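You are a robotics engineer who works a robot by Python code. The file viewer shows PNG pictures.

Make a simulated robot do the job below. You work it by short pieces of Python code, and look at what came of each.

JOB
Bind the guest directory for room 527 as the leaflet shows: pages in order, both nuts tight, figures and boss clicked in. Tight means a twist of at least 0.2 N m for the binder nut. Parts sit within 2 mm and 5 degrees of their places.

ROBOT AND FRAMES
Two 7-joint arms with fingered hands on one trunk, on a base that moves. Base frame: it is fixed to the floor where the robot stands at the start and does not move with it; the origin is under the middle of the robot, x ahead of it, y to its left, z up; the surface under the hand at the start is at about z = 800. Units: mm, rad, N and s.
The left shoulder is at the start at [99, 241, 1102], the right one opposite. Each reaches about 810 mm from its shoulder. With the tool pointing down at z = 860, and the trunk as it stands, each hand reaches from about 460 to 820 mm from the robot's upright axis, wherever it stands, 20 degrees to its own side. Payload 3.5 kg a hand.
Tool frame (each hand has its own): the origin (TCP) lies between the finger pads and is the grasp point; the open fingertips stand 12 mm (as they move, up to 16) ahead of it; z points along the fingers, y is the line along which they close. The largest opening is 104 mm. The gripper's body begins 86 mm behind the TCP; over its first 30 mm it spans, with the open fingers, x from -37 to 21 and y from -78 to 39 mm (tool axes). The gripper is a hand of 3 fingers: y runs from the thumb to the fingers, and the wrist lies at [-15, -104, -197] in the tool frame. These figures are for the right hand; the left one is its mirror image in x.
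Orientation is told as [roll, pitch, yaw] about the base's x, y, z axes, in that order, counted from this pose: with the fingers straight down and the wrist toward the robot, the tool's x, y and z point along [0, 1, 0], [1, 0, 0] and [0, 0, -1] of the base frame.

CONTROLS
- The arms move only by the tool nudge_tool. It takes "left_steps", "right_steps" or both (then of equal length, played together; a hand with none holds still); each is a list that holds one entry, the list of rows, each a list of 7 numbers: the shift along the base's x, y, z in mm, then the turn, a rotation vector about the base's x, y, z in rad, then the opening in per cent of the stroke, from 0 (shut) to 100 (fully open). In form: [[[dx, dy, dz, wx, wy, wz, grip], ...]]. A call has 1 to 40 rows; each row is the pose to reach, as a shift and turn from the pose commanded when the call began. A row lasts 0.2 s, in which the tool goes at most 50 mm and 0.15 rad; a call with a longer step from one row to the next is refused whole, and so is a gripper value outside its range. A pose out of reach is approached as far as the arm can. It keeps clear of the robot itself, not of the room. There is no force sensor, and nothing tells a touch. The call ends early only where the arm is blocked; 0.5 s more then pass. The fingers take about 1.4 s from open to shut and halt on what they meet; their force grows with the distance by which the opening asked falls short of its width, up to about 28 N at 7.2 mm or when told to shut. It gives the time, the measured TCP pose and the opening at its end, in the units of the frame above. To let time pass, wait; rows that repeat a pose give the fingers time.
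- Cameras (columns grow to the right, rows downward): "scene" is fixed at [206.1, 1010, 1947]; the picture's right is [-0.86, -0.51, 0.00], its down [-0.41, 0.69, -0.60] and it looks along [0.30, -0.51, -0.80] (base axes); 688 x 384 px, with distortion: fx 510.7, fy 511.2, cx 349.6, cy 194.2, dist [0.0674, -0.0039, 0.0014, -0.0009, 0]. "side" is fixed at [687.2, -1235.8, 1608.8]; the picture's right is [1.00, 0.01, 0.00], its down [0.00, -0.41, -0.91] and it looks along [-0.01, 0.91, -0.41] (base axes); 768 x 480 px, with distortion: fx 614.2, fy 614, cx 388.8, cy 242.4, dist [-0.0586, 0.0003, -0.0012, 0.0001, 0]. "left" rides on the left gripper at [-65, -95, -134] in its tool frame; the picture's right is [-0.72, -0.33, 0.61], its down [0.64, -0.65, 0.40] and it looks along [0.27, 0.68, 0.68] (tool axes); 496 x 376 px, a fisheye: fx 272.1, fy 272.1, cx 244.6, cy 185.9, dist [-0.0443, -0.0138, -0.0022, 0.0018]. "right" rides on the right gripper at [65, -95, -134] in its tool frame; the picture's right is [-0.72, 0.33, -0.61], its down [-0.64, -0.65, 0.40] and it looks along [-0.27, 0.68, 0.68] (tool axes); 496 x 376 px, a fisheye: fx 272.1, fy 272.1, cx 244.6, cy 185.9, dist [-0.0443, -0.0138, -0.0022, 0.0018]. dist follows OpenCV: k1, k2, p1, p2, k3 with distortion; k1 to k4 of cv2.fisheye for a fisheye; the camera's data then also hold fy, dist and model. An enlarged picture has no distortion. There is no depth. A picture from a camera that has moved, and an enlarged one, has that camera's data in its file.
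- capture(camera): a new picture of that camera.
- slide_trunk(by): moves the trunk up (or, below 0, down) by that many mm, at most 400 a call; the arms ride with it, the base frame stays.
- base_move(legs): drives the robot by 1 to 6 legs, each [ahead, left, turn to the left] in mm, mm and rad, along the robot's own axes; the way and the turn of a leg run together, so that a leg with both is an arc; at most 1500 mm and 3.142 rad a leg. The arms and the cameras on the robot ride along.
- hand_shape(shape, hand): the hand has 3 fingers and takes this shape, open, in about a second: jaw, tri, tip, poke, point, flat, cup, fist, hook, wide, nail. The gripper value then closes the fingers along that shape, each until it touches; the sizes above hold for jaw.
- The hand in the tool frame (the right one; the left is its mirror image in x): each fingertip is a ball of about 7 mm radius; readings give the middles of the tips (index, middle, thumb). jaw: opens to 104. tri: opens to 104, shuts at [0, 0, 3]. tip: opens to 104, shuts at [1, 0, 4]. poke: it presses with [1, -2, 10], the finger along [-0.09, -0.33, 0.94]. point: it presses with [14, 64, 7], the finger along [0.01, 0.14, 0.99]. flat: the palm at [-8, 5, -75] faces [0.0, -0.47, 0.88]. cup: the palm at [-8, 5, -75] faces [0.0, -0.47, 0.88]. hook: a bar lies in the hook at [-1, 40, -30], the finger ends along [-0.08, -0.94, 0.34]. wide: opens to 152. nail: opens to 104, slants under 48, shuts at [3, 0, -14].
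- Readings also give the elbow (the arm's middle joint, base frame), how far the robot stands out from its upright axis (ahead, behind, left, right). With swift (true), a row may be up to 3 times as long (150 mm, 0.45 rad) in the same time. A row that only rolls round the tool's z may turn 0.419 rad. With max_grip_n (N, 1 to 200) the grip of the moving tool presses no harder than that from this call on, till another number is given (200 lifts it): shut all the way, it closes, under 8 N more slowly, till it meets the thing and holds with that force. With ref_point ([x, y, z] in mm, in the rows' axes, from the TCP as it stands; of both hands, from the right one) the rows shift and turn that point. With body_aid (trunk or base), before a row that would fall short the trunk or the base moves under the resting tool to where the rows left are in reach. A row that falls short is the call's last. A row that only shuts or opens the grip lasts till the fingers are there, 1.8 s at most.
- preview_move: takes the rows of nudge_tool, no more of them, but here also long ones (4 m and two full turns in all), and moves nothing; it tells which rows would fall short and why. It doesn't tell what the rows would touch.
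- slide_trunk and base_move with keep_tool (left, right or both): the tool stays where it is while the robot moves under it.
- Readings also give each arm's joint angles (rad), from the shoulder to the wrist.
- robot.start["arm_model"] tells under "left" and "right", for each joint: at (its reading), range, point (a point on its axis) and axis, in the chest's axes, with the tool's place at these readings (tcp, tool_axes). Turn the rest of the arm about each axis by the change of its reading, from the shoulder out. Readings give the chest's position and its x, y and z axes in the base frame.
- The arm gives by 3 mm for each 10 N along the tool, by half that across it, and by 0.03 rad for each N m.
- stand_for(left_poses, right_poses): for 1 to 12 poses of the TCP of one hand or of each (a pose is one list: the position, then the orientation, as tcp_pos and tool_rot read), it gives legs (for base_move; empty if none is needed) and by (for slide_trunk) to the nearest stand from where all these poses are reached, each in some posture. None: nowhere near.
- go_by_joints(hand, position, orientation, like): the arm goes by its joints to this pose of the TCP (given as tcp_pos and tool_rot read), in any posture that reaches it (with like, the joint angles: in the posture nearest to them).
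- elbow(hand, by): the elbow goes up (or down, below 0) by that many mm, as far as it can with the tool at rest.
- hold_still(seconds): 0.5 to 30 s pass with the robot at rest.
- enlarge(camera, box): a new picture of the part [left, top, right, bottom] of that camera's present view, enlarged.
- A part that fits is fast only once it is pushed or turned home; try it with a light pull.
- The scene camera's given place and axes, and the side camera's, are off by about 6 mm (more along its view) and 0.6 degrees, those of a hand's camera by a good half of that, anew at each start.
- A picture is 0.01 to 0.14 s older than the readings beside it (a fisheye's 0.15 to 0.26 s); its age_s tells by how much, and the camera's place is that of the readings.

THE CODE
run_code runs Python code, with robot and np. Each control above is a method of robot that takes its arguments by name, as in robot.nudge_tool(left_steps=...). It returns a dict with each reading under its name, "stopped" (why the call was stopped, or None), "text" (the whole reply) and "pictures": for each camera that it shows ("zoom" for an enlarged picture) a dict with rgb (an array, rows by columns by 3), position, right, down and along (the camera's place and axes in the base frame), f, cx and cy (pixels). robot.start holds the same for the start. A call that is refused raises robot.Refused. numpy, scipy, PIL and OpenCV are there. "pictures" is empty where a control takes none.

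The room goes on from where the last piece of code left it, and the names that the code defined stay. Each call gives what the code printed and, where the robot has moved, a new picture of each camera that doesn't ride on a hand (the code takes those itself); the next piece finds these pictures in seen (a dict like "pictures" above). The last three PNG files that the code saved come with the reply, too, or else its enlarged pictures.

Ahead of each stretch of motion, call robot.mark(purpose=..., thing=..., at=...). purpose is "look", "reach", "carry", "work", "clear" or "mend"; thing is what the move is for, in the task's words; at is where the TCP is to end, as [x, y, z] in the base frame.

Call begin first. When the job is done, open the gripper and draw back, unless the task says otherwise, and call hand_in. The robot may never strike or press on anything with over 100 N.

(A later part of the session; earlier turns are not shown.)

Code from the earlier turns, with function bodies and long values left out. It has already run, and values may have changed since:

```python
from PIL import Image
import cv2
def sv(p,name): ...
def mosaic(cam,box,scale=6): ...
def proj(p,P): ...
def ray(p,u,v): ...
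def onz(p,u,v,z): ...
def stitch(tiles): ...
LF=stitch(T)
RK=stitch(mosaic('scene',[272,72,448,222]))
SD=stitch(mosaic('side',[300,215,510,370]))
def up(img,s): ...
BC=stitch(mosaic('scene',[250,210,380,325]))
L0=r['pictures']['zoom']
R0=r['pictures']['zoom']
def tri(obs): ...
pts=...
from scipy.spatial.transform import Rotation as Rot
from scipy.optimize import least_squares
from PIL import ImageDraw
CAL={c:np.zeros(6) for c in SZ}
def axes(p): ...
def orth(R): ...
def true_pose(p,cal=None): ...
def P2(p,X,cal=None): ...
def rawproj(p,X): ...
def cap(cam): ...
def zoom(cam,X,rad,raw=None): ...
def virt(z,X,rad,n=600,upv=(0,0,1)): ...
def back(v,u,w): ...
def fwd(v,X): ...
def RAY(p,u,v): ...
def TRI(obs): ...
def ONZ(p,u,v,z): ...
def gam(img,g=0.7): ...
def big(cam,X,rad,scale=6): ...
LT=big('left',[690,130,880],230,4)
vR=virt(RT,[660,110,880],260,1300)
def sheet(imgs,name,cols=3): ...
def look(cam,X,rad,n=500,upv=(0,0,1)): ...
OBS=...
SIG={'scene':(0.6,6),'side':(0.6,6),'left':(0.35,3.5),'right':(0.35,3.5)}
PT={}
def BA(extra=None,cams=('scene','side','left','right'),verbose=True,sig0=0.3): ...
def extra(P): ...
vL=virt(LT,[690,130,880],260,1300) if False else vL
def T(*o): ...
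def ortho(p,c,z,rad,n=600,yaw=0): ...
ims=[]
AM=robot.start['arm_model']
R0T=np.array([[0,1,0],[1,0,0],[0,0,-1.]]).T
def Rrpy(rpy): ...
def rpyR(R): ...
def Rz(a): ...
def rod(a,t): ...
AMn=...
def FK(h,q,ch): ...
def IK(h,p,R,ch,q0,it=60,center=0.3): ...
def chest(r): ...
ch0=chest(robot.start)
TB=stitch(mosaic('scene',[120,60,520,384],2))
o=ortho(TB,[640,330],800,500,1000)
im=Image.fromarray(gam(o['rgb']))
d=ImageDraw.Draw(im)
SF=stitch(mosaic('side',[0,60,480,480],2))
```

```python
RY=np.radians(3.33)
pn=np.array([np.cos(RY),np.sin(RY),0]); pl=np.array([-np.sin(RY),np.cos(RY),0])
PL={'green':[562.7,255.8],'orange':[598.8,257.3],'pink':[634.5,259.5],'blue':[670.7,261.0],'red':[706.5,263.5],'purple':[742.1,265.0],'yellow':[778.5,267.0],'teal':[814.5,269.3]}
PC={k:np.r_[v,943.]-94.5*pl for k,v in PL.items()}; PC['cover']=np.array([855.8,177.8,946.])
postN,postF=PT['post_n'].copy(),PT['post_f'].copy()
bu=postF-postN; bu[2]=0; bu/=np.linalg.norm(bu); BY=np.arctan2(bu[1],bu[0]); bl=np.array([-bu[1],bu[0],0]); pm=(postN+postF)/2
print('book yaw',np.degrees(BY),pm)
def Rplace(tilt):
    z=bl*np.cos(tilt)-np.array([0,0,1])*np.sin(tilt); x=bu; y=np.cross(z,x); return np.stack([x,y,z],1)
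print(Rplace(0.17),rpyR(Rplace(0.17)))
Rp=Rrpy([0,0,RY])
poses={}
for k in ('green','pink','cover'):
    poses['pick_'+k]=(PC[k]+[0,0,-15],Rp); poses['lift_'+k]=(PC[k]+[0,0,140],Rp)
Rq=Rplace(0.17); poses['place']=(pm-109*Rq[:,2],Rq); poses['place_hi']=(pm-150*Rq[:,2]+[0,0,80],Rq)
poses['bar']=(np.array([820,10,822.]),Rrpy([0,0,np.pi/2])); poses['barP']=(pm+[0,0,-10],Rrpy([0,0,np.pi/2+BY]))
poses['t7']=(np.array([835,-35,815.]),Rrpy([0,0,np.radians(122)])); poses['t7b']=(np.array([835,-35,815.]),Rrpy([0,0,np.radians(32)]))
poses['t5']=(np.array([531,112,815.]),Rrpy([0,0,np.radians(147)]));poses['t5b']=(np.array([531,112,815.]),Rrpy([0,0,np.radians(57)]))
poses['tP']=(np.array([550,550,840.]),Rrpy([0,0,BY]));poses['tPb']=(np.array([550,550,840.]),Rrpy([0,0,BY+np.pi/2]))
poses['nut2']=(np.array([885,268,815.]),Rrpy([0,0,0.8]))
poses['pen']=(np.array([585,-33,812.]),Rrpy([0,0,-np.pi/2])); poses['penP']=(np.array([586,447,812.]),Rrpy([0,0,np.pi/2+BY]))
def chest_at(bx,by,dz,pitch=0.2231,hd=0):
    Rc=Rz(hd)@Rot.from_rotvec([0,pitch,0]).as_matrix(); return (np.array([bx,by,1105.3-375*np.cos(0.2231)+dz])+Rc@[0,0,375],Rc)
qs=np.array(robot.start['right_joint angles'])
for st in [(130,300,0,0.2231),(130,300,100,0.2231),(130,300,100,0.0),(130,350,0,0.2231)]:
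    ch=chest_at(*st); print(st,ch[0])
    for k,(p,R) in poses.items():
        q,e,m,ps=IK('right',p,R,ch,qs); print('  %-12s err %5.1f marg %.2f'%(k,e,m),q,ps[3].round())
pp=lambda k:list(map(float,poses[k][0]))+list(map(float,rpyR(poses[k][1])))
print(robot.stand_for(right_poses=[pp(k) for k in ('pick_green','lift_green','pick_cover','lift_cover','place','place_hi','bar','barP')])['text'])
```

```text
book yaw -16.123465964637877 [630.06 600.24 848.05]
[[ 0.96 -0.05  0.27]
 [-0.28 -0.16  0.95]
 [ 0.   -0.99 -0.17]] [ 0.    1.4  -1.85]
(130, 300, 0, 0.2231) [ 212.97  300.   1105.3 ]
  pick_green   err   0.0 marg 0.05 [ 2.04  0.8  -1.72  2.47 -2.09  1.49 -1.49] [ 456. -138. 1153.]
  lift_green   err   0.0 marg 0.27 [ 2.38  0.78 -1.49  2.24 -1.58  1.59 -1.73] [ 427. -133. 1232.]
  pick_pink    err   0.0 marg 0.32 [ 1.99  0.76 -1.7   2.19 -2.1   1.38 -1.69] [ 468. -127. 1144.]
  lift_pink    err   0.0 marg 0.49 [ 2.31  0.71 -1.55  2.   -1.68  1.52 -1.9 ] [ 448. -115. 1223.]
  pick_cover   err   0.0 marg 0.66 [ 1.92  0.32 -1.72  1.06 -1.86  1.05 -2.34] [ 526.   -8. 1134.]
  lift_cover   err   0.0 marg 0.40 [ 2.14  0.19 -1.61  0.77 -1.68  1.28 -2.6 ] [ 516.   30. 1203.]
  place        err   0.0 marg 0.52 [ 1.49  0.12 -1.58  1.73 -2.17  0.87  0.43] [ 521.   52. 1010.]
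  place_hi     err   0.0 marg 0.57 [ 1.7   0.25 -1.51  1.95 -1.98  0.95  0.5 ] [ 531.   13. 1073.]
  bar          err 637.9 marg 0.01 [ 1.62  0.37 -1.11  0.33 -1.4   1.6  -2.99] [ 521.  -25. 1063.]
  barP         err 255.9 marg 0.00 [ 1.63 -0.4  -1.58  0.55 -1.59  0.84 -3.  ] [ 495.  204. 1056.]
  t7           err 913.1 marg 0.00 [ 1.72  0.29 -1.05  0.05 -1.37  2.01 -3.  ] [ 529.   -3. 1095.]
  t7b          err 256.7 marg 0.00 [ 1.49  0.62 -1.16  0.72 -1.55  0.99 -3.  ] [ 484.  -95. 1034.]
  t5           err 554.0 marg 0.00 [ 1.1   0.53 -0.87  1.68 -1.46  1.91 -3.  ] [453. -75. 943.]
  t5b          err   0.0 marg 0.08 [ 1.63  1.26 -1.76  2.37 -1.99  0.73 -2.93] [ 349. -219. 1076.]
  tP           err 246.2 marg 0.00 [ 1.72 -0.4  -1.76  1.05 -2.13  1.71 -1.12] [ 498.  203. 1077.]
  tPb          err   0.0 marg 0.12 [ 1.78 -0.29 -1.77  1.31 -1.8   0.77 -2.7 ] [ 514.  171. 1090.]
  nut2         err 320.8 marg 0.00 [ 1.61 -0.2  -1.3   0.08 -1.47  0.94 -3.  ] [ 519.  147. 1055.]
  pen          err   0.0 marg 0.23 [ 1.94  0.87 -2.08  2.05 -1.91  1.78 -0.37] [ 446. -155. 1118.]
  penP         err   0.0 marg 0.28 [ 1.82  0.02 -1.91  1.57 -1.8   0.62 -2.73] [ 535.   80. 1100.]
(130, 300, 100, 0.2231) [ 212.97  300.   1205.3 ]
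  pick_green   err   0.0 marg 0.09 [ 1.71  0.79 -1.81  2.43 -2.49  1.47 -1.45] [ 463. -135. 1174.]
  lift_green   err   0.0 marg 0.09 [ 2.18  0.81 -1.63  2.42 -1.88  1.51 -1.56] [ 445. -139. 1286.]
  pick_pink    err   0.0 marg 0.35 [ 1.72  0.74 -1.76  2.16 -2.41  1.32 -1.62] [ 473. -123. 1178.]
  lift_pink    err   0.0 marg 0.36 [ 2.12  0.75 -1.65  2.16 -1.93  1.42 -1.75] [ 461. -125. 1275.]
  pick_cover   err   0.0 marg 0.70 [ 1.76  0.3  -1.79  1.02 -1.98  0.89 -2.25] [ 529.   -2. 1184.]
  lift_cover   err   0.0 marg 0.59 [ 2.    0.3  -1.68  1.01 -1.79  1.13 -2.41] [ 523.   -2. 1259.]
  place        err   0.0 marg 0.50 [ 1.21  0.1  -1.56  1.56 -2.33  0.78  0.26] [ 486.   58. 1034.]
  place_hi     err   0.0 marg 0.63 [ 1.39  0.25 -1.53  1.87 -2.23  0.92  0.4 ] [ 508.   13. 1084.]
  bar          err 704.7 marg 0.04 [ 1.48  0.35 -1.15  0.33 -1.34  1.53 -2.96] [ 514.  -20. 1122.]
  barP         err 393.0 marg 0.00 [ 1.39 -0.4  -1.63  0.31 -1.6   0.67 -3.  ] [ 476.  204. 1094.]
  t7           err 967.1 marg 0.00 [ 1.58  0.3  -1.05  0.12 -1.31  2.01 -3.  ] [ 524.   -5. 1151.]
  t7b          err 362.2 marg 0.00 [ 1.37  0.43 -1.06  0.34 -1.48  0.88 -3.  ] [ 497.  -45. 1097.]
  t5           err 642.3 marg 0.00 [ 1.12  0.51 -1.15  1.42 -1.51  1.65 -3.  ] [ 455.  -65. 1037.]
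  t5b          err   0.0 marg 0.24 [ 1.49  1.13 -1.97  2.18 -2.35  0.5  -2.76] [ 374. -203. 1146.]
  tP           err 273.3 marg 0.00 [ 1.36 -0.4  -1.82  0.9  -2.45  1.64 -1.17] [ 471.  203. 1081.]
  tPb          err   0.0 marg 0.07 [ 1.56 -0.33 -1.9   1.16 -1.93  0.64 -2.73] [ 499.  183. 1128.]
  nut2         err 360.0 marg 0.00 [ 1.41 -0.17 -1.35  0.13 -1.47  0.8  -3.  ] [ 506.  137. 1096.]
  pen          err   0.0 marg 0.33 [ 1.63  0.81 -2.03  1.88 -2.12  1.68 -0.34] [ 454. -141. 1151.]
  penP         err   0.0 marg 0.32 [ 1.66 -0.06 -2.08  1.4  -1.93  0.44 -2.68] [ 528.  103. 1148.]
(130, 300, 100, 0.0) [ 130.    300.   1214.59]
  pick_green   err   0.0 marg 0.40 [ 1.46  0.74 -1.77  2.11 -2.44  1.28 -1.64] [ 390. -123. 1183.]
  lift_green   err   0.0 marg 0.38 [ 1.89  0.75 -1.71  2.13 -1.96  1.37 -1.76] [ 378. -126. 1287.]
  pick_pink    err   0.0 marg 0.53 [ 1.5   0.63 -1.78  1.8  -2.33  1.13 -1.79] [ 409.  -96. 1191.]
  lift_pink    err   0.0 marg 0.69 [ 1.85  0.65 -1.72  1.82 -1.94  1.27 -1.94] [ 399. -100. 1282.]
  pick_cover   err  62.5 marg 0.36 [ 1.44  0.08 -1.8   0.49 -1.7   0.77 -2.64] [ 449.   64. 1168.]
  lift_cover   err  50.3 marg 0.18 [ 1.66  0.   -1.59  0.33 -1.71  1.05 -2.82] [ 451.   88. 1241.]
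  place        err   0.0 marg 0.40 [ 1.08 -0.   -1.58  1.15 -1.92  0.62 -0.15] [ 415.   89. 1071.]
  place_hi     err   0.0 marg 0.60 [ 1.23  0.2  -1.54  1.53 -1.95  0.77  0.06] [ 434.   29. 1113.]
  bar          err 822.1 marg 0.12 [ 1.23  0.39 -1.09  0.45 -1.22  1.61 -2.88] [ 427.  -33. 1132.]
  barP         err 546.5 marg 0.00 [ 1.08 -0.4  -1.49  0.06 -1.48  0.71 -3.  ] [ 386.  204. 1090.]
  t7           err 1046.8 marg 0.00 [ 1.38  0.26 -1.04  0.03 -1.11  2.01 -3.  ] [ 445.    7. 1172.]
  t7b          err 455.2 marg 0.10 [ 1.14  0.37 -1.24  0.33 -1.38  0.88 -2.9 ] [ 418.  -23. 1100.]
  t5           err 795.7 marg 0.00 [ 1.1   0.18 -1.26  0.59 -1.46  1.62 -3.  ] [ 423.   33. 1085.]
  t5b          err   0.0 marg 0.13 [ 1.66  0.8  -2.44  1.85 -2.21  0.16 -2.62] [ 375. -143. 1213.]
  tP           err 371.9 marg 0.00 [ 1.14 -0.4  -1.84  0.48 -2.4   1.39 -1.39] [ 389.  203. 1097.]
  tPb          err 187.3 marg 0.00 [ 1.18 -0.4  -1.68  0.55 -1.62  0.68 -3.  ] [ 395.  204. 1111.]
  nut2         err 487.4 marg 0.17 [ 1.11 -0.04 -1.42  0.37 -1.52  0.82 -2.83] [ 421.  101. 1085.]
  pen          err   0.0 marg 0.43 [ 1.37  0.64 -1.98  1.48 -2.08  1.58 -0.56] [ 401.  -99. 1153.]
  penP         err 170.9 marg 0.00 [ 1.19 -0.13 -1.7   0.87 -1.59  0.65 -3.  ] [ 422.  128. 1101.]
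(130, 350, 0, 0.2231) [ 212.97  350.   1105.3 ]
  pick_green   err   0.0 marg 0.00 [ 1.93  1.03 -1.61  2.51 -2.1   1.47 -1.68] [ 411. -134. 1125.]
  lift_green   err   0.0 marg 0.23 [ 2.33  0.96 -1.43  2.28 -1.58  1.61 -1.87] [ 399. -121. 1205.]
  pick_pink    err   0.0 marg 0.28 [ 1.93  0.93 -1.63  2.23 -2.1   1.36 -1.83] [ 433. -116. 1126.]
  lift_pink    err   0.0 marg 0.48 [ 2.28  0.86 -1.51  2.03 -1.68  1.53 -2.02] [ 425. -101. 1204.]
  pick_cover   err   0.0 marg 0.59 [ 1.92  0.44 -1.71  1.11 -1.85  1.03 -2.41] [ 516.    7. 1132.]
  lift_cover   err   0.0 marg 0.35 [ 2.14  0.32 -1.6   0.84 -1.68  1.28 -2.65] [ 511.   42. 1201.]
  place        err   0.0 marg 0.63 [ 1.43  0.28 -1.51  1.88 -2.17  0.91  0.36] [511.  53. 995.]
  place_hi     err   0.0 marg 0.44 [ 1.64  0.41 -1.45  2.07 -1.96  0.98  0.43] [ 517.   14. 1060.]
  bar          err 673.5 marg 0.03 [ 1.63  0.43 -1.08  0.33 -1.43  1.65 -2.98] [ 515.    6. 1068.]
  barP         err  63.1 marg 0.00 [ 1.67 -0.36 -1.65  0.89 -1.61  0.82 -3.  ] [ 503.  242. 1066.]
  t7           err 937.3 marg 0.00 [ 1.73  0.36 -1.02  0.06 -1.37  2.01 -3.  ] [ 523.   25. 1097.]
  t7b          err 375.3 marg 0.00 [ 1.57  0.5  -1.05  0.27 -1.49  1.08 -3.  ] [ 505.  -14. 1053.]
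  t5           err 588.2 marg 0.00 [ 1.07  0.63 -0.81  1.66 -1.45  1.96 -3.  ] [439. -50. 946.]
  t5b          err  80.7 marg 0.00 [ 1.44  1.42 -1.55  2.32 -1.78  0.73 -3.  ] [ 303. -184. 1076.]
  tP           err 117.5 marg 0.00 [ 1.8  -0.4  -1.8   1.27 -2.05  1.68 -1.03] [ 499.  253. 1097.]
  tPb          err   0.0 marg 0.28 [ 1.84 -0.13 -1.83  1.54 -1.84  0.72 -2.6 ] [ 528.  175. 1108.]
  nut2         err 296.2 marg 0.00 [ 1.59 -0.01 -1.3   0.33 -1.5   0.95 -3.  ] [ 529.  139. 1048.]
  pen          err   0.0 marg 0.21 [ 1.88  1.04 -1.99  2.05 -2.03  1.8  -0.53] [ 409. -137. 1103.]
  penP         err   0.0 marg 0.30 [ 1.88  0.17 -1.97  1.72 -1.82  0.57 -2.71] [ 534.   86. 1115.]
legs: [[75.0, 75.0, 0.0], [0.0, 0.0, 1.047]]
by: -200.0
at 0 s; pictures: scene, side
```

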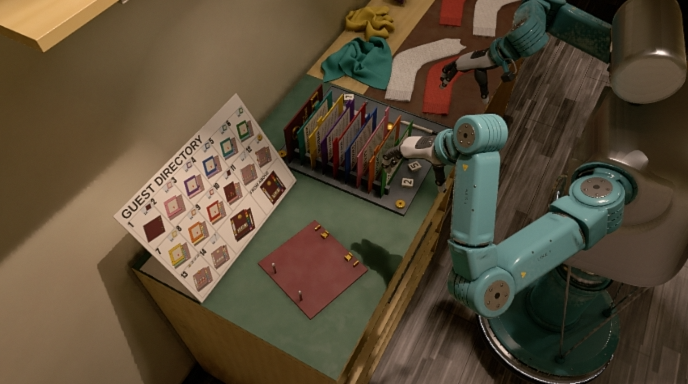

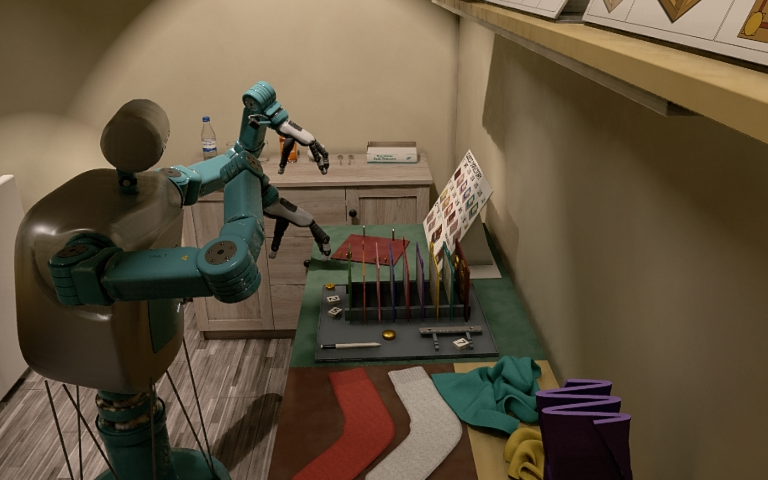

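```python
BS=stitch(mosaic('scene',[330,150,660,384],3)); BS['cam']='scene'
im=Image.fromarray(gam(BS['rgb'],0.55)); d=ImageDraw.Draw(im)
for z,col in ((100,(255,0,0)),(180,(255,255,0))):
    d.line([tuple(P2(BS,[-3+240*np.cos(t),1+240*np.sin(t),z])) for t in np.linspace(0,2*np.pi,60)],fill=col)
for z,col in ((0,(0,255,255)),(800,(0,255,0))):
    d.line([tuple(P2(BS,[411,730,z])),tuple(P2(BS,[445,-50,z]))],fill=col)
im.save('a.png')
for lean in (0,15,20):
  Rl=Rot.from_rotvec(pn*np.radians(lean)).as_matrix()@Rp; Dl=Rp.T@Rl
  for st in [(110,290,0),(110,250,0),(120,270,0)]:
    ch=chest_at(*st); print(lean,st)
    for k in ('pick_green','lift_green','pick_cover','lift_cover','place'):
        p,R=poses[k]; q,e,m,ps=IK('right',p,R@Dl,ch,qs,center=0.1); print('  %-12s err %5.1f marg %.2f'%(k,e,m),q,ps[3].round(),ps[5].round())
```

```text
0 (110, 290, 0)
  pick_green   err   0.0 marg 0.13 [ 2.03  0.76 -1.71  2.38 -2.09  1.47 -1.53] [ 445. -138. 1152.] [ 465.  140. 1125.]
  lift_green   err   0.0 marg 0.34 [ 2.36  0.73 -1.51  2.17 -1.61  1.57 -1.76] [ 417. -131. 1233.] [ 465.  140. 1280.]
  pick_cover   err   0.0 marg 0.56 [ 1.9   0.21 -1.7   0.86 -1.82  1.03 -2.45] [ 512.   13. 1128.] [ 752.  157. 1128.]
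  lift_cover   err   0.0 marg 0.22 [ 2.12  0.01 -1.56  0.4  -1.67  1.27 -2.78] [ 499.   76. 1197.] [ 752.  157. 1283.]
  place        err   0.0 marg 0.48 [ 1.45  0.08 -1.52  1.63 -2.12  0.88  0.31] [ 498.   54. 1001.] [ 537.  331. 1003.]
0 (110, 250, 0)
  pick_green   err   0.0 marg 0.19 [ 2.08  0.59 -1.77  2.32 -2.06  1.46 -1.41] [ 469. -136. 1172.] [ 465.  140. 1125.]
  lift_green   err   0.0 marg 0.40 [ 2.38  0.6  -1.54  2.11 -1.61  1.56 -1.67] [ 433. -136. 1249.] [ 465.  140. 1280.]
  pick_cover   err   0.0 marg 0.50 [ 1.89  0.09 -1.7   0.76 -1.82  1.04 -2.43] [ 514.    9. 1127.] [ 752.  157. 1128.]
  lift_cover   err   9.1 marg 0.25 [ 2.11 -0.09 -1.54  0.33 -1.7   1.27 -2.75] [ 495.   66. 1195.] [ 747.  155. 1279.]
  place        err   0.0 marg 0.35 [ 1.5  -0.05 -1.57  1.48 -2.09  0.83  0.34] [ 499.   54. 1014.] [ 537.  331. 1003.]
0 (120, 270, 0)
  pick_green   err   0.0 marg 0.12 [ 2.07  0.67 -1.75  2.39 -2.07  1.48 -1.43] [ 468. -137. 1165.] [ 465.  140. 1125.]
  lift_green   err   0.0 marg 0.34 [ 2.38  0.67 -1.52  2.17 -1.59  1.58 -1.69] [ 433. -135. 1244.] [ 465.  140. 1280.]
  pick_cover   err   0.0 marg 0.60 [ 1.91  0.2  -1.71  0.92 -1.85  1.05 -2.37] [ 522.   -3. 1131.] [ 752.  157. 1128.]
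  lift_cover   err   0.0 marg 0.33 [ 2.13  0.03 -1.58  0.53 -1.68  1.28 -2.67] [ 508.   48. 1200.] [ 752.  157. 1283.]
  place        err   0.0 marg 0.42 [ 1.47  0.02 -1.55  1.59 -2.14  0.87  0.37] [ 509.   53. 1006.] [ 537.  331. 1003.]
15 (110, 290, 0)
  pick_green   err   0.0 marg 0.09 [ 1.74  0.97 -1.46  2.42 -2.15  1.31 -1.6 ] [ 407. -183. 1094.] [ 468.   90. 1115.]
  lift_green   err   0.0 marg 0.29 [ 2.18  0.9  -1.35  2.23 -1.62  1.45 -1.73] [ 404. -170. 1186.] [ 468.   90. 1270.]
  pick_cover   err   0.0 marg 0.52 [ 1.82  0.33 -1.56  0.91 -1.72  0.93 -2.48] [ 507.  -22. 1109.] [ 755.  106. 1118.]
  lift_cover   err   0.0 marg 0.31 [ 2.06  0.18 -1.43  0.58 -1.6   1.2  -2.69] [ 503.   24. 1185.] [ 755.  106. 1273.]
  place        err   0.0 marg 0.41 [ 1.54  0.   -1.66  1.7  -2.42  0.99  0.86] [ 504.   77. 1022.] [ 491.  356. 1001.]
15 (110, 250, 0)
  pick_green   err   0.0 marg 0.13 [ 1.83  0.81 -1.56  2.39 -2.17  1.34 -1.46] [ 441. -189. 1111.] [ 468.   90. 1115.]
  lift_green   err   0.0 marg 0.32 [ 2.22  0.77 -1.4   2.19 -1.65  1.44 -1.62] [ 426. -179. 1204.] [ 468.   90. 1270.]
  pick_cover   err   0.0 marg 0.57 [ 1.83  0.23 -1.58  0.86 -1.73  0.92 -2.43] [ 512.  -33. 1111.] [ 755.  106. 1118.]
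  lift_cover   err   0.0 marg 0.32 [ 2.07  0.06 -1.44  0.47 -1.6   1.19 -2.68] [ 503.   21. 1187.] [ 755.  106. 1273.]
  place        err   0.0 marg 0.27 [ 1.58 -0.13 -1.69  1.55 -2.38  0.94  0.88] [ 500.   78. 1034.] [ 491.  356. 1001.]
15 (120, 270, 0)
  pick_green   err   0.0 marg 0.07 [ 1.79  0.89 -1.51  2.44 -2.17  1.35 -1.5 ] [ 434. -188. 1103.] [ 468.   90. 1115.]
  lift_green   err   0.0 marg 0.27 [ 2.22  0.84 -1.37  2.25 -1.63  1.45 -1.65] [ 423. -177. 1197.] [ 468.   90. 1270.]
  pick_cover   err   0.0 marg 0.61 [ 1.83  0.33 -1.58  0.98 -1.75  0.93 -2.39] [ 517.  -41. 1111.] [ 755.  106. 1118.]
  lift_cover   err   0.0 marg 0.42 [ 2.07  0.19 -1.46  0.69 -1.61  1.2  -2.59] [ 512.   -1. 1186.] [ 755.  106. 1273.]
  place        err   0.0 marg 0.34 [ 1.56 -0.07 -1.69  1.66 -2.42  0.99  0.91] [ 513.   78. 1029.] [ 491.  356. 1001.]
20 (110, 290, 0)
  pick_green   err   0.0 marg 0.09 [ 1.63  1.02 -1.36  2.43 -2.16  1.25 -1.62] [ 392. -193. 1077.] [ 469.   74. 1108.]
  lift_green   err   0.0 marg 0.27 [ 2.11  0.95 -1.28  2.24 -1.63  1.4  -1.72] [ 398. -180. 1170.] [ 469.   74. 1263.]
  pick_cover   err   0.0 marg 0.49 [ 1.78  0.37 -1.5   0.92 -1.68  0.9  -2.51] [ 504.  -31. 1100.] [ 756.   90. 1111.]
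  lift_cover   err   0.0 marg 0.33 [ 2.03  0.22 -1.38  0.62 -1.58  1.18 -2.67] [ 503.   10. 1178.] [ 756.   90. 1266.]
  place        err   0.0 marg 0.36 [ 1.59 -0.04 -1.72  1.71 -2.47  1.03  1.03] [ 506.   90. 1035.] [ 477.  366. 1000.]
20 (110, 250, 0)
  pick_green   err   0.0 marg 0.11 [ 1.73  0.87 -1.47  2.4  -2.2   1.29 -1.48] [ 429. -202. 1089.] [ 469.   74. 1108.]
  lift_green   err   0.0 marg 0.29 [ 2.16  0.82 -1.34  2.22 -1.67  1.39 -1.61] [ 422. -192. 1188.] [ 469.   74. 1263.]
  pick_cover   err   0.0 marg 0.56 [ 1.8   0.27 -1.53  0.88 -1.7   0.89 -2.44] [ 511.  -44. 1103.] [ 756.   90. 1111.]
  lift_cover   err   0.0 marg 0.36 [ 2.04  0.12 -1.4   0.55 -1.58  1.17 -2.64] [ 505.    2. 1181.] [ 756.   90. 1266.]
  place        err   0.0 marg 0.22 [ 1.61 -0.18 -1.74  1.55 -2.43  0.99  1.04] [ 499.   91. 1044.] [ 477.  366. 1000.]
20 (120, 270, 0)
  pick_green   err   0.0 marg 0.06 [ 1.68  0.96 -1.41  2.45 -2.19  1.29 -1.52] [ 419. -200. 1082.] [ 469.   74. 1108.]
  lift_green   err   0.0 marg 0.25 [ 2.14  0.89 -1.31  2.27 -1.64  1.4  -1.64] [ 417. -188. 1180.] [ 469.   74. 1263.]
  pick_cover   err   0.0 marg 0.59 [ 1.8   0.36 -1.53  0.99 -1.72  0.89 -2.41] [ 515.  -51. 1102.] [ 756.   90. 1111.]
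  lift_cover   err   0.0 marg 0.43 [ 2.04  0.24 -1.41  0.73 -1.59  1.17 -2.57] [ 512.  -15. 1178.] [ 756.   90. 1266.]
  place        err   0.0 marg 0.29 [ 1.61 -0.11 -1.74  1.66 -2.47  1.03  1.07] [ 513.   92. 1041.] [ 477.  366. 1000.]
at 0 s; pictures: a.png
```

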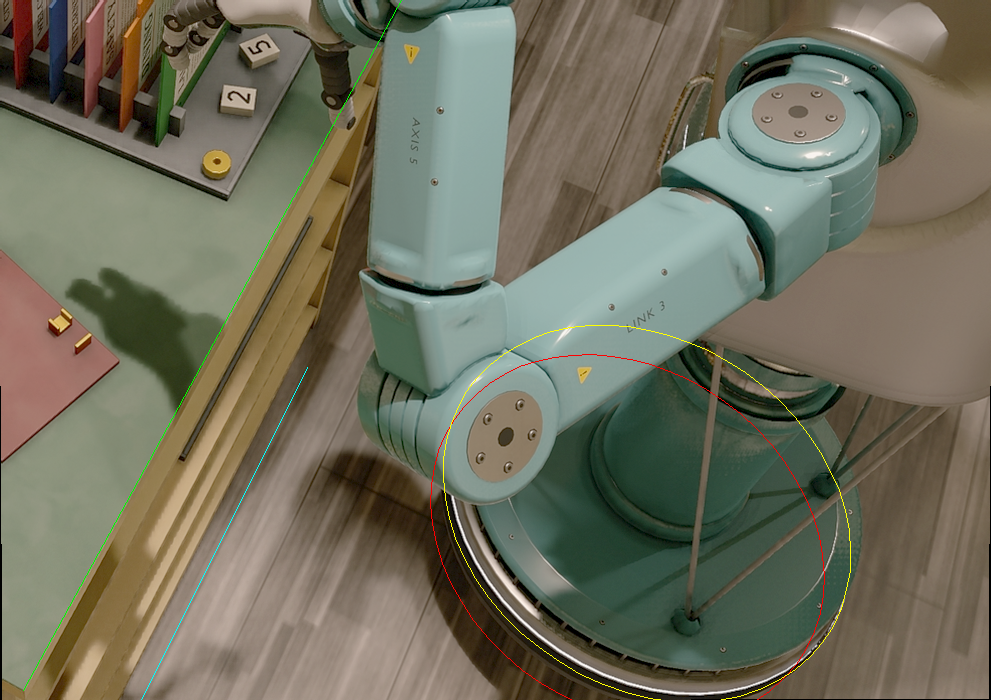

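```python
robot.mark(purpose='reach',thing='pink page',at=[590,278,1033])
r=robot.base_move(legs=[[118,284,0]]); print(r['text']); last=r
```

```text
time: 2.4
left_tcp_pos: [553.4, 650.7, 1110.6]
left_tool_rot: [0.001, -0.001, -0.003]
left_grip_width: 103.6
left_shape: jaw
left_fingertips: [[-5.2, 58.6, 2.5], [11.4, 58.2, 3.8], [-1.0, -58.5, 1.7]]
left_joint angles: [1.456, 1.173, -0.298, 2.098, 1.431, -2.011, 0.67]
left_elbow: [345.5, 803.3, 1086.0]
right_tcp_pos: [589.0, 279.0, 1033.5]
right_tool_rot: [-0.001, 0.002, -0.004]
right_grip_width: 103.6
right_shape: jaw
right_fingertips: [[5.9, 58.3, 2.5], [-10.5, 59.8, 4.2], [0.8, -59.0, 1.6]]
right_joint angles: [1.869, 0.23, -1.199, 1.967, -2.032, 1.96, -1.604]
right_elbow: [515.2, 2.8, 1134.8]
trunk travel left (down, up): [-200.0, 554.0]
robot x, y, heading: [116.6, 284.5, -0.007]
stands out: [549.0, 240.0, 591.0, 347.0]
chest position: [198.7, 287.4, 1105.8]
chest axes: [[0.9752, -0.0033, -0.2214], [0.0033, 1.0, -0.0002], [0.2214, -0.0005, 0.9752]]
at 2 s; pictures: scene, side
```

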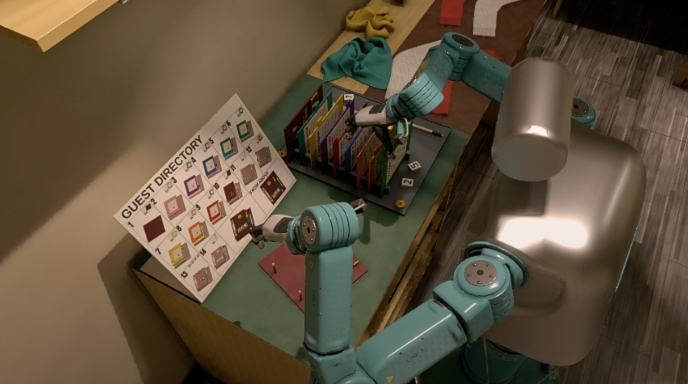

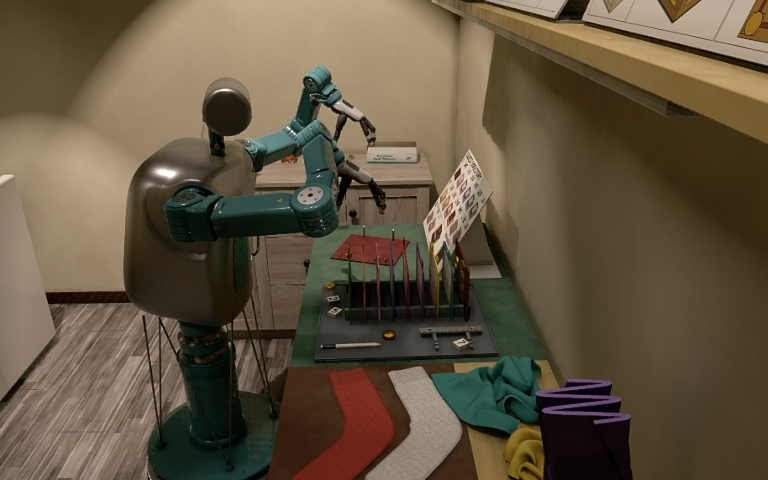

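```python
def cross(v,Xs,col=(0,255,255),g=0.7,s=8):
    im=Image.fromarray(gam(v['rgb'],g)); d=ImageDraw.Draw(im)
    for u,w in fwd(v,np.atleast_2d(Xs)):
        for a,b in ((1,0),(-1,0),(0,1),(0,-1)): d.line([(u+a*3,w+b*3),(u+a*(3+s),w+b*(3+s))],fill=col)
    return np.array(im)
V={}
items=[('left','post_n'),('left','post_f'),('left','bc_nr'),('left','bc_fr'),('left','bc_fl'),('left','bc_nl'),('left','nut1'),('left','cov_L'),('right','post_n'),('right','post_f'),('right','bc_fr'),('right','bc_nr'),('right','cov_L'),('right','orange_L'),('right','green_L'),('right','cov_R')]
ims=[]
for c,k in items:
    try:
        V[c,k]=look(c,PT[k],12,300); ims.append(cross(V[c,k],PT[k]))
    except Exception as e: print(c,k,e); ims.append(np.zeros((300,300,3),np.uint8))
sheet(ims,'a.png',4)
sheet([up(cap('left')['rgb'],1.5),up(cap('right')['rgb'],1.5)],'b.png',2)
```

```text
left nut1 521 is not a number from 0 to 496
right post_n -9 is not a number from 0 to 496
at 2 s; pictures: a.png, b.png
```

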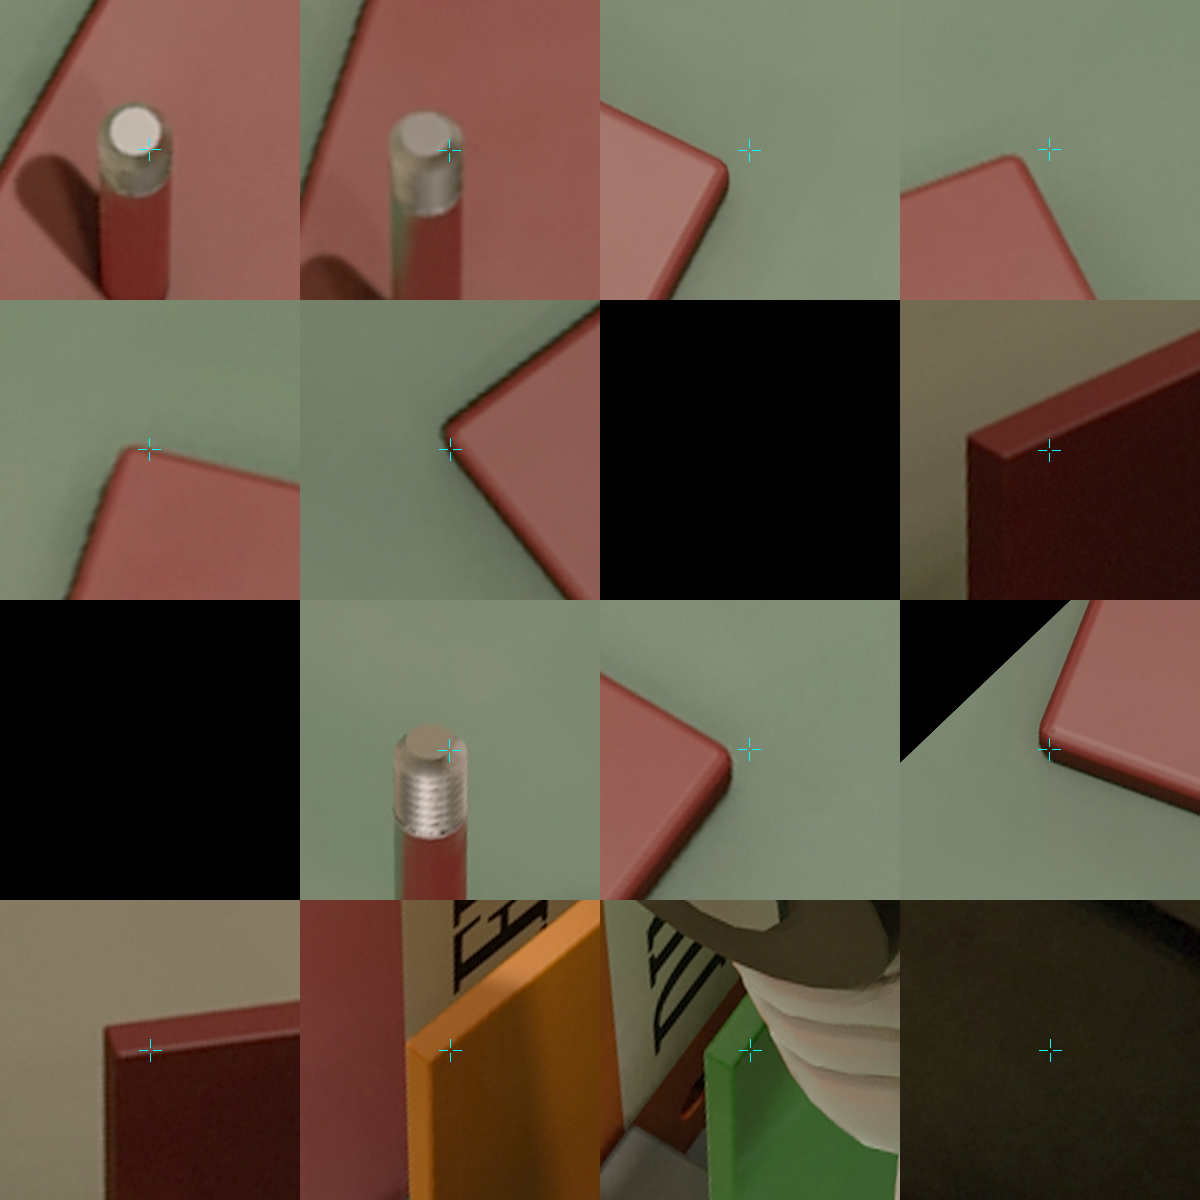

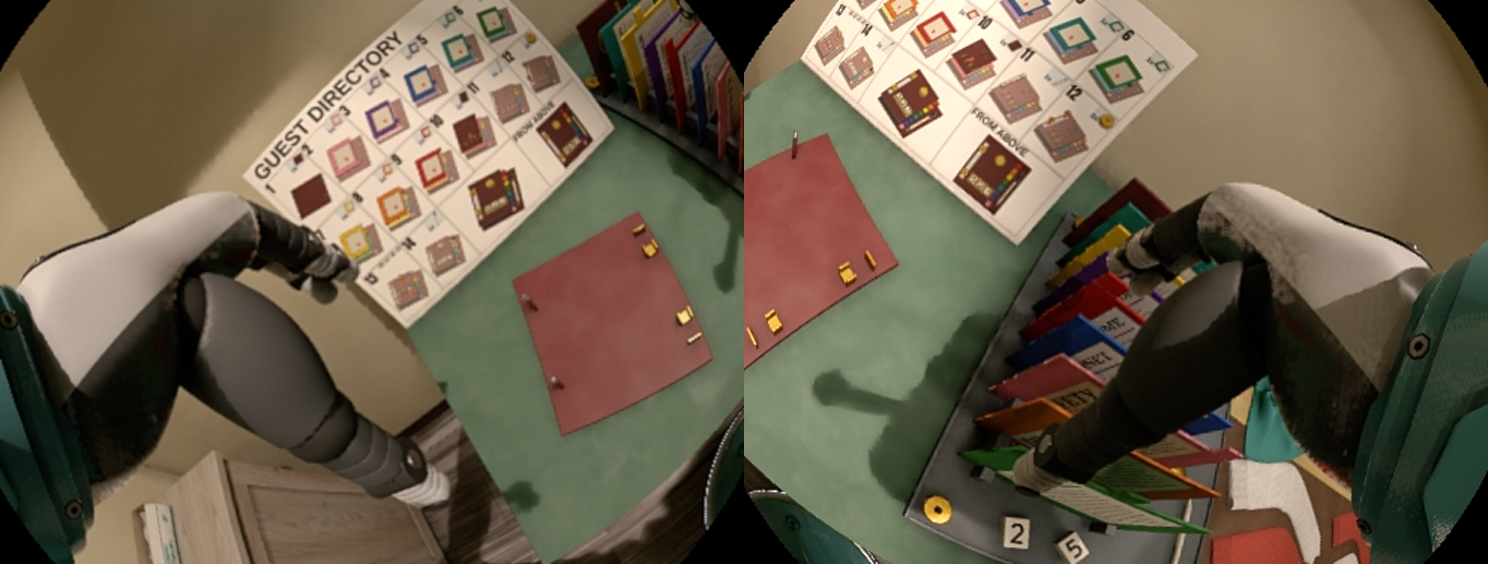

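```python
PCOR={}
def key(p): return (p['cam'],)+tuple(np.round(p['position'],1))
def true_pose(p,cal=None):
    c=CAL[p['cam']]+PCOR.get(key(p),0)
    R=orth(axes(p)); return R@Rot.from_rotvec(c[:3]).as_matrix(), p['position']+R@c[3:]
PS=(0.0012,0.35)
def BA(extra=None,verbose=True,sig0=0.6):
    cams=('scene','side','left','right')
    names=[k for k in OBS if len(OBS[k])>1]
    keys=sorted({key(o[0]) for k in names for o in OBS[k] if o[0]['cam'] in('left','right')})
    nc=24; nk=6*len(keys)
    x0=np.concatenate([CAL[c] for c in cams]+[PCOR.get(k,np.zeros(6)) for k in keys]+[PT[k] if k in PT else TRI([o[:3] for o in OBS[k]])[0] for k in names])
    O=[(i,o) for i,k in enumerate(names) for o in OBS[k]]
    pi=np.array([i for i,o in O]); ci=np.array([cams.index(o[0]['cam']) for i,o in O]); ki=np.array([keys.index(key(o[0])) if key(o[0]) in keys else len(keys) for i,o in O])
    Rn=np.array([orth(axes(o[0])) for i,o in O]); on=np.array([o[0]['position'] for i,o in O]); sg=np.array([o[3] if len(o)>3 else sig0 for i,o in O])
    m=np.array([[(o[1]-o[0]['cx'])/o[0]['f'],(o[2]-o[0]['cy'])/o[0]['f'],1] for i,o in O]); m/=np.linalg.norm(m,axis=1)[:,None]
    w=np.array([[np.radians(SIG[c][0]/1.5)]*3+[SIG[c][1]/1.5]*3 for c in cams])
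    def res(x,detail=False):
        C=x[:nc].reshape(4,6); K=np.r_[x[nc:nc+nk].reshape(-1,6),np.zeros((1,6))]; P=x[nc+nk:].reshape(-1,3)
        c=C[ci]+K[ki]; d=np.einsum('ni,nij->nj',P[pi]-on,Rn)-c[:,3:]; d=Rot.from_rotvec(-c[:,:3]).apply(d)
        e=d-m*(d*m).sum(1)[:,None]
        if detail: return np.linalg.norm(e,axis=1)
        r=[(e/sg[:,None]).ravel(),(C/w).ravel(),(K[:-1]/([PS[0]]*3+[PS[1]]*3)).ravel()]
        if extra: r.append(np.array(extra(dict(zip(names,P)))))
        return np.concatenate(r)
    s=least_squares(res,x0,loss='soft_l1',f_scale=2.0,x_scale=np.array(([1e-3]*3+[1]*3)*(4+len(keys))+[1]*3*len(names)))
    x=s.x; CAL.update(zip(cams,x[:nc].reshape(4,6))); PCOR.update(zip(keys,x[nc:nc+nk].reshape(-1,6))); PT.update(zip(names,x[nc+nk:].reshape(-1,3))); E=res(x,True)
    if verbose:
        for c in cams: print(c,np.degrees(CAL[c][:3]),CAL[c][3:])
        for k in keys: print(k[0],np.array(k[1:]),PCOR[k][:3]*1000,PCOR[k][3:])
        for i,k in enumerate(names): print(k,PT[k],' '.join('%s%.2f'%(cams[a][:2],b) for a,b in zip(ci[pi==i],E[pi==i])))
def add(c,k,u,v,s=0.3,n=300,Vd=None):
    OBS.setdefault(k,[]).append(back((Vd or V)[c,k],u%n,v%n)+(s,))
add('left','post_n',135,131,.15); add('left','post_f',426,134,.15); add('left','bc_nr',728,167,.4); add('left','bc_fr',1019,154,.4); add('left','bc_fl',126,445,.4); add('left','bc_nl',445,432,.4); add('left','cov_L',1005,459)
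add('right','post_f',431,742,.15); add('right','bc_fr',732,755,.4); add('right','bc_nr',1041,734,.4); add('right','cov_L',122,1058); add('right','orange_L',430,1063); add('right','green_L',725,1068)
OBS['bc_fl']=[o for o in OBS['bc_fl'] if o[0] is not R0]
def extra(P):
    z=[P[k][2] for k in ('bc_nl','bc_fl','bc_fr','bc_nr')]
    return [(a-np.mean(z))/0.2 for a in z]+[(P['post_n'][2]-P['post_f'][2])/0.1,(P['cov_L'][2]-P['cov_R'][2])/0.2,(P['green_L'][2]-P['green_R'][2])/0.2,(P['green_L'][2]-P['orange_L'][2])/0.2]
BA(extra)
items=[(c,k) for c in ('scene','side') for k in ('post_n','post_f','nut1','pentip','cov_L','cov_R','bc_fl','green_R')]
ims=[]
for c,k in items:
    V[c,k]=look(c,PT[k],15,300); ims.append(cross(V[c,k],PT[k]))
sheet(ims,'a.png',4)
```

```text
scene [-0.02 -0.27 -0.21] [-1.58  0.11  1.83]
side [ 0.11 -0.28  0.57] [ 3.61  0.26 -7.73]
left [ 0.28 -0.19  0.06] [-0.49  2.76  1.94]
right [-0.2  -0.07 -0.06] [ 0.97  0.72 -2.32]
left [ 339.5  299.8 1244.6] [-0.35 -1.18 -0.37] [-0.07  0.03  0.24]
left [ 459.7  586.  1243.5] [0.75 0.84 0.46] [ 0.06  0.02 -0.2 ]
right [ 378.3   58.  1167. ] [-0.32 -0.97 -0.37] [-0.13  0.02 -0.09]
right [ 496.2  344.8 1166.3] [0.04 0.84 0.28] [ 0.16 -0.01  0.05]
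post_n [582.8  615.6  847.04] sc0.26 si0.10 le0.02
post_f [679.24 587.9  847.04] sc0.11 si0.47 ri0.25 le0.03 ri0.03
bc_nl [537.15 644.78 802.29] sc0.14 si0.29 le0.09
bc_fl [733.08 588.43 802.26] sc0.26 si0.09 le0.32 le0.09
bc_fr [680.68 406.01 802.28] sc0.15 si0.93 le0.60 ri0.41 le0.10 ri0.18
bc_nr [484.82 462.28 802.25] sc0.42 si0.64 le0.66 le0.05 ri0.15
nut1 [505.36 250.99 818.98] sc0.17 si0.11 le0.21 ri0.19
pentip [651.7  -30.9  810.33] sc0.36 si0.18 le0.31 ri0.46
green_R [573.23  66.51 941.37] sc0.61 si0.46 le0.26 ri0.28
green_L [562.46 256.66 941.36] si0.54 le0.45 ri0.40 ri0.20
orange_L [598.2  258.41 941.36] sc0.59 le0.34 ri0.12 ri0.05
cov_L [849.97 279.71 944.58] sc0.34 si0.41 le0.57 ri0.29 le0.23 ri0.05
cov_R [861.41  76.01 944.62] sc0.64 si0.45 le0.17 ri0.10
leaf_br [799.38 320.45 802.69] sc0.02 le0.02
at 2 s; pictures: a.png
```

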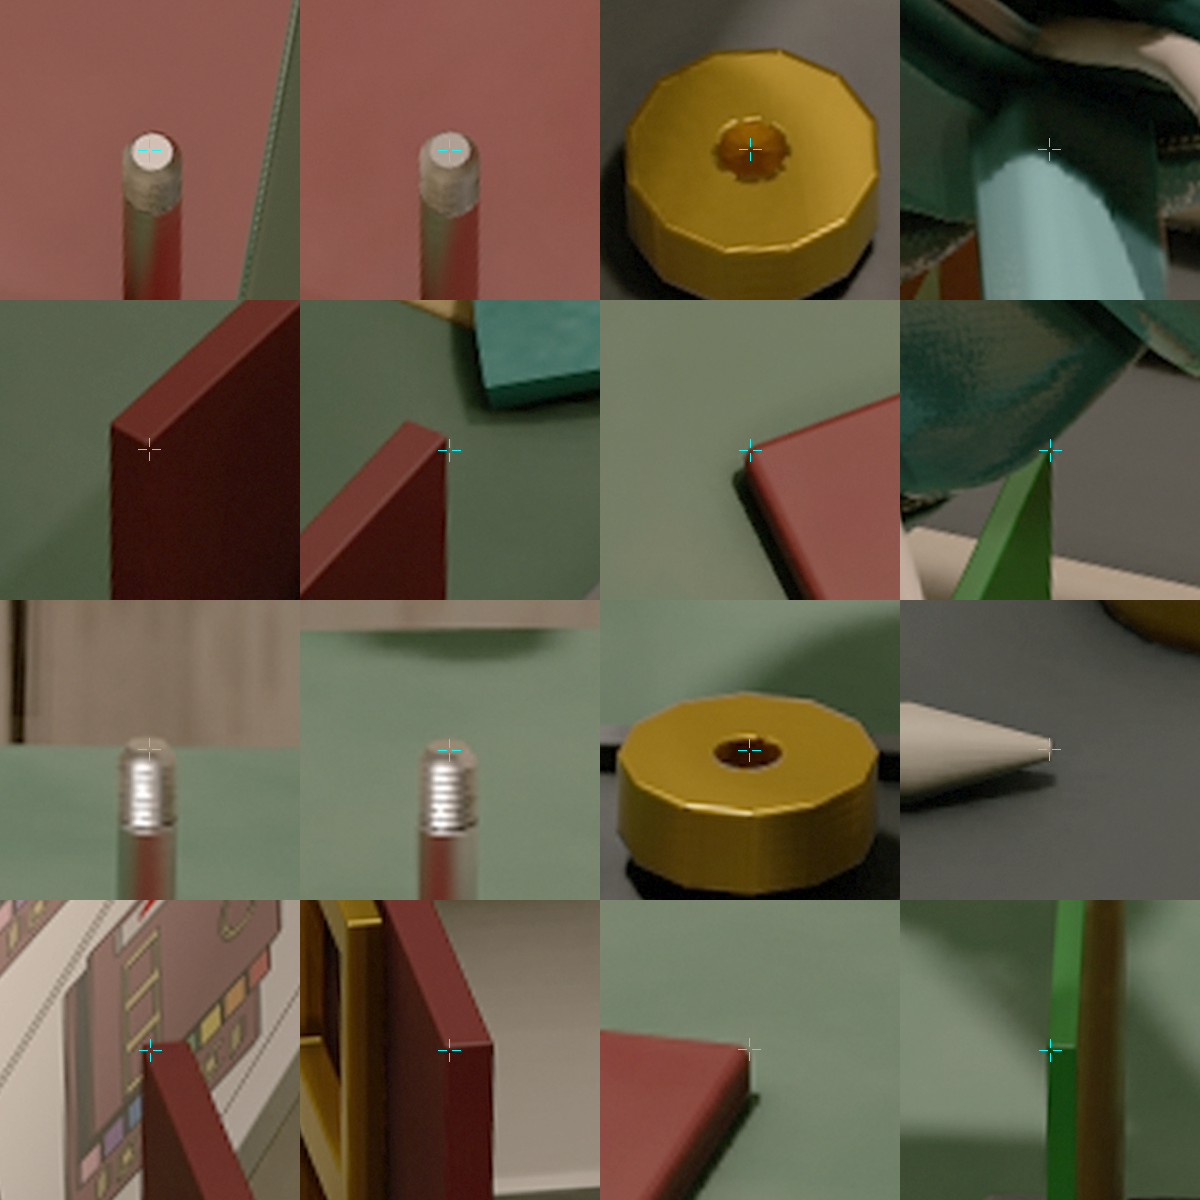

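```python
def rep(c,k,u,v,s=0.3):
    OBS[k]=[o for o in OBS[k] if o[0]['cam']!=c]; add(c,k,u,v,s)
rep('scene','post_n',152,151.5,.2); rep('scene','post_f',449,150,.2); rep('scene','nut1',752,148,.2); rep('scene','cov_L',149,446); rep('scene','cov_R',447,440); rep('scene','bc_fl',747,450,.4); rep('scene','green_R',1051,449,.4)
rep('side','post_n',147,743,.2); rep('side','post_f',446,745,.2); rep('side','nut1',748,752,.2); rep('side','pentip',1052,748); rep('side','cov_L',144,1042); rep('side','cov_R',445,1045); rep('side','bc_fl',751,1046,.4); rep('side','green_R',1048,1047)
ex0=extra
def extra(P): return ex0(P)+[(np.linalg.norm(P['post_n']-P['post_f'])-100)/0.15]
BA(extra)
from scipy.spatial.transform import Slerp
CMD={}; GR={'left':100.,'right':100.}
def meas(h,r=None):
    r=r or last; return np.array(r[h+'_tcp_pos'],float),Rrpy(r[h+'_tool_rot'])
for h in GR: CMD[h]=meas(h)
def ang(Ra,Rb): return np.linalg.norm(Rot.from_matrix(Rb@Ra.T).as_rotvec())
def W(p=None,R=None,g=None,v=42,w=0.135,n=0): return dict(p=p,R=R,g=g,v=v,w=w,n=n)
def plan(h,wps,smooth=1.6):
    p,R=CMD[h]; g=GR[h]; ts=[0]; Ps=[p]; Rs=[R]; Gs=[g]
    for a in wps:
        p2=p if a['p'] is None else np.array(a['p'],float); R2=R if a['R'] is None else a['R']; g2=g if a['g'] is None else a['g']
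        ts.append(ts[-1]+max(np.linalg.norm(p2-p)/a['v'],ang(R,R2)/a['w'],a['n'],1e-3)); p,R,g=p2,R2,g2; Ps.append(p); Rs.append(R); Gs.append(g)
    T=ts[-1]+smooth; N=int(np.ceil(T-1e-6)); Ps=np.array(Ps); sl=Slerp(ts,Rot.from_matrix(np.array(Rs))); out=[]
    for i in range(1,N+1):
        t=np.clip(i*T/N-np.linspace(0,smooth,9),0,ts[-1])
        out.append((np.array([np.interp(t,ts,Ps[:,k]).mean() for k in range(3)]),sl(t).mean().as_matrix(),float(np.interp(t,ts,Gs).mean())))
    return out
def rows(h,path):
    p,R=CMD[h]; return [[*map(float,P-p),*map(float,Rot.from_matrix(Q@R.T).as_rotvec()),float(np.clip(g,0,100))] for P,Q,g in path]
def status(h):
    p,R=meas(h); print('%s t=%.1f tcp'%(h,last['time']),p,'err',p-CMD[h][0],'rot err mrad',1000*Rot.from_matrix(R@CMD[h][1].T).as_rotvec(),'w',last[h+'_grip_width'],'\n   q',np.array(last[h+'_joint angles']),'elbow',last[h+'_elbow'],'tips',last[h+'_fingertips'],'stopped',last['stopped'])
def play(paths,quiet=False,**kw):
    global last
    n=max(len(p) for p in paths.values()); paths={h:p+[p[-1]]*(n-len(p)) for h,p in paths.items()}
    for i in range(0,n,40):
        last=robot.nudge_tool(**{h+'_steps':[rows(h,p[i:i+40])] for h,p in paths.items()},**kw)
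        for h,p in paths.items(): e=p[i:i+40][-1]; CMD[h]=(e[0],e[1]); GR[h]=e[2]
        if last['stopped']:
            print('STOPPED',last['text']); raise RuntimeError('stopped')
    if not quiet:
        for h in paths: status(h)
    return last
def go(h,wps,smooth=1.6,quiet=False,**kw): return play({h:plan(h,wps,smooth)},quiet,**kw)
def prev(h,wps,smooth=1.6):
    rw=rows(h,plan(h,wps,smooth)); print(len(rw),'rows:',robot.preview_move(**{h+'_steps':[rw[:40]]})['text'])
def mark(pu,th,at): robot.mark(purpose=pu,thing=th,at=[float(round(a,1)) for a in at])
for k,o in pts.items():
    if k[-2:] in('_L','_R'): print(k,*TRI(o))
```

```text
scene [-0.01 -0.23 -0.19] [-2.44  0.05  4.36]
side [ 0.1  -0.29  0.61] [ 3.84 -0.51 -6.19]
left [ 0.33 -0.2   0.03] [-0.47  2.92  1.65]
right [-0.14 -0.05 -0.05] [ 1.13  0.82 -2.86]
left [ 339.5  299.8 1244.6] [-0.44 -1.48 -0.33] [-0.11  0.05  0.25]
left [ 459.7  586.  1243.5] [0.9  1.07 0.37] [ 0.1   0.   -0.21]
right [ 378.3   58.  1167. ] [-0.23 -0.95 -0.35] [-0.17 -0.   -0.07]
right [ 496.2  344.8 1166.3] [0.03 0.86 0.28] [0.2  0.02 0.01]
post_n [582.49 615.19 848.39] le0.01 sc0.15 si0.11
post_f [678.7  587.55 848.37] ri0.15 le0.05 ri0.00 sc0.10 si0.14
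bc_nl [537.14 644.26 803.25] sc0.21 si0.16 le0.09
bc_fl [732.84 588.03 803.24] le0.21 le0.15 sc0.05 si0.15
bc_fr [680.41 405.94 803.25] sc0.17 si0.79 le0.56 ri0.29 le0.14 ri0.06
bc_nr [484.8  462.12 803.2 ] sc0.50 si0.74 le0.66 le0.08 ri0.20
nut1 [505.2  250.88 819.69] le0.00 ri0.37 sc0.03 si0.05
pentip [651.58 -30.46 811.26] sc0.85 le0.41 ri0.37 si0.12
green_R [572.97  66.86 942.14] le0.29 ri0.48 sc0.26 si0.17
green_L [562.27 256.75 942.09] si0.36 le0.44 ri0.45 ri0.20
orange_L [597.96 258.54 942.09] sc0.40 le0.29 ri0.11 ri0.02
cov_L [849.18 279.9  945.8 ] le0.66 ri0.39 le0.25 ri0.02 sc0.08 si0.09
cov_R [860.77  76.21 945.8 ] le0.29 ri0.14 sc0.26 si0.22
leaf_br [798.53 320.51 804.04] sc0.15 le0.15
green_R [574.23  67.13 942.6 ] [0.45 0.45]
orange_R [610.42  68.82 942.02] [0.12 0.12]
orange_L [599.63 257.86 942.19] [0.21 0.21]
pink_L [635.39 260.05 942.27] [0.19 0.19]
blue_L [671.68 261.45 941.89] [0.1 0.1]
blue_R [682.53  73.12 942.08] [0.05 0.05]
red_R [718.54  75.13 942.12] [0.02 0.02]
purple_L [742.98 265.07 942.01] [0.5 0.5]
purple_R [754.64  77.06 941.97] [0.38 0.38]
yel_L [779.72 267.14 941.98] [0.08 0.08]
yel_R [790.75  78.89 941.65] [0.27 0.27]
teal_L [815.94 269.6  941.7 ] [0.14 0.14]
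teal_R [826.36  80.98 941.78] [0.44 0.44]
cov_L [851.13 279.56 945.35] [0.02 0.02]
cov_R [862.98  76.   945.86] [0.45 0.45]
at 2 s; pictures: none, as the robot has not moved
```

```python
order=['green','orange','pink','blue','red','purple','yellow','teal','cover']
PC={k:np.array([568.9,161.8,942.])+36*i*pn for i,k in enumerate(order)}; PC['cover']=np.array([856.9,178.3,945.8])
postN,postF=PT['post_n'].copy(),PT['post_f'].copy()
bu=postF-postN; bu[2]=0; bu/=np.linalg.norm(bu); BY=np.arctan2(bu[1],bu[0]); bl=np.array([-bu[1],bu[0],0]); pm=(postN+postF)/2
LEAN=np.radians(15); Rpick=Rot.from_rotvec(pn*LEAN).as_matrix()@Rp; Z=np.array([0,0,1.])
tgt=PC['pink']+4*pl+42*Z
mark('reach','pink page',tgt)
go('right',[W(tgt,Rpick,20,v=30,n=5)])
v1=virt(big('side',tgt+[0,0,20],130),tgt+[0,0,20],120,900); v2=look('right',tgt-[0,0,30],70,900); v3=look('scene',tgt,100,900)
sheet([cross(v1,[meas('right')[0]],g=0.55),cross(v2,[meas('right')[0],PC['pink']])],'a.png',2); sheet([cross(v3,[meas('right')[0],PC['pink']])],'b.png',1)
```

```text
right t=4.2 tcp [642.3 172.8 983.7] err [ 1.75  2.82 -0.3 ] rot err mrad [ 0.37 -2.98 -3.12] w 21.0 
   q [ 1.71  0.8  -1.24  2.11 -2.02  1.4  -1.83] elbow [444.4, -151.9, 1093.4] tips [[6.0, 17.9, 3.7], [-11.2, 17.4, 5.2], [0.0, -19.8, 2.7]] stopped None
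at 4 s; pictures: scene, side, a.png, b.png
```

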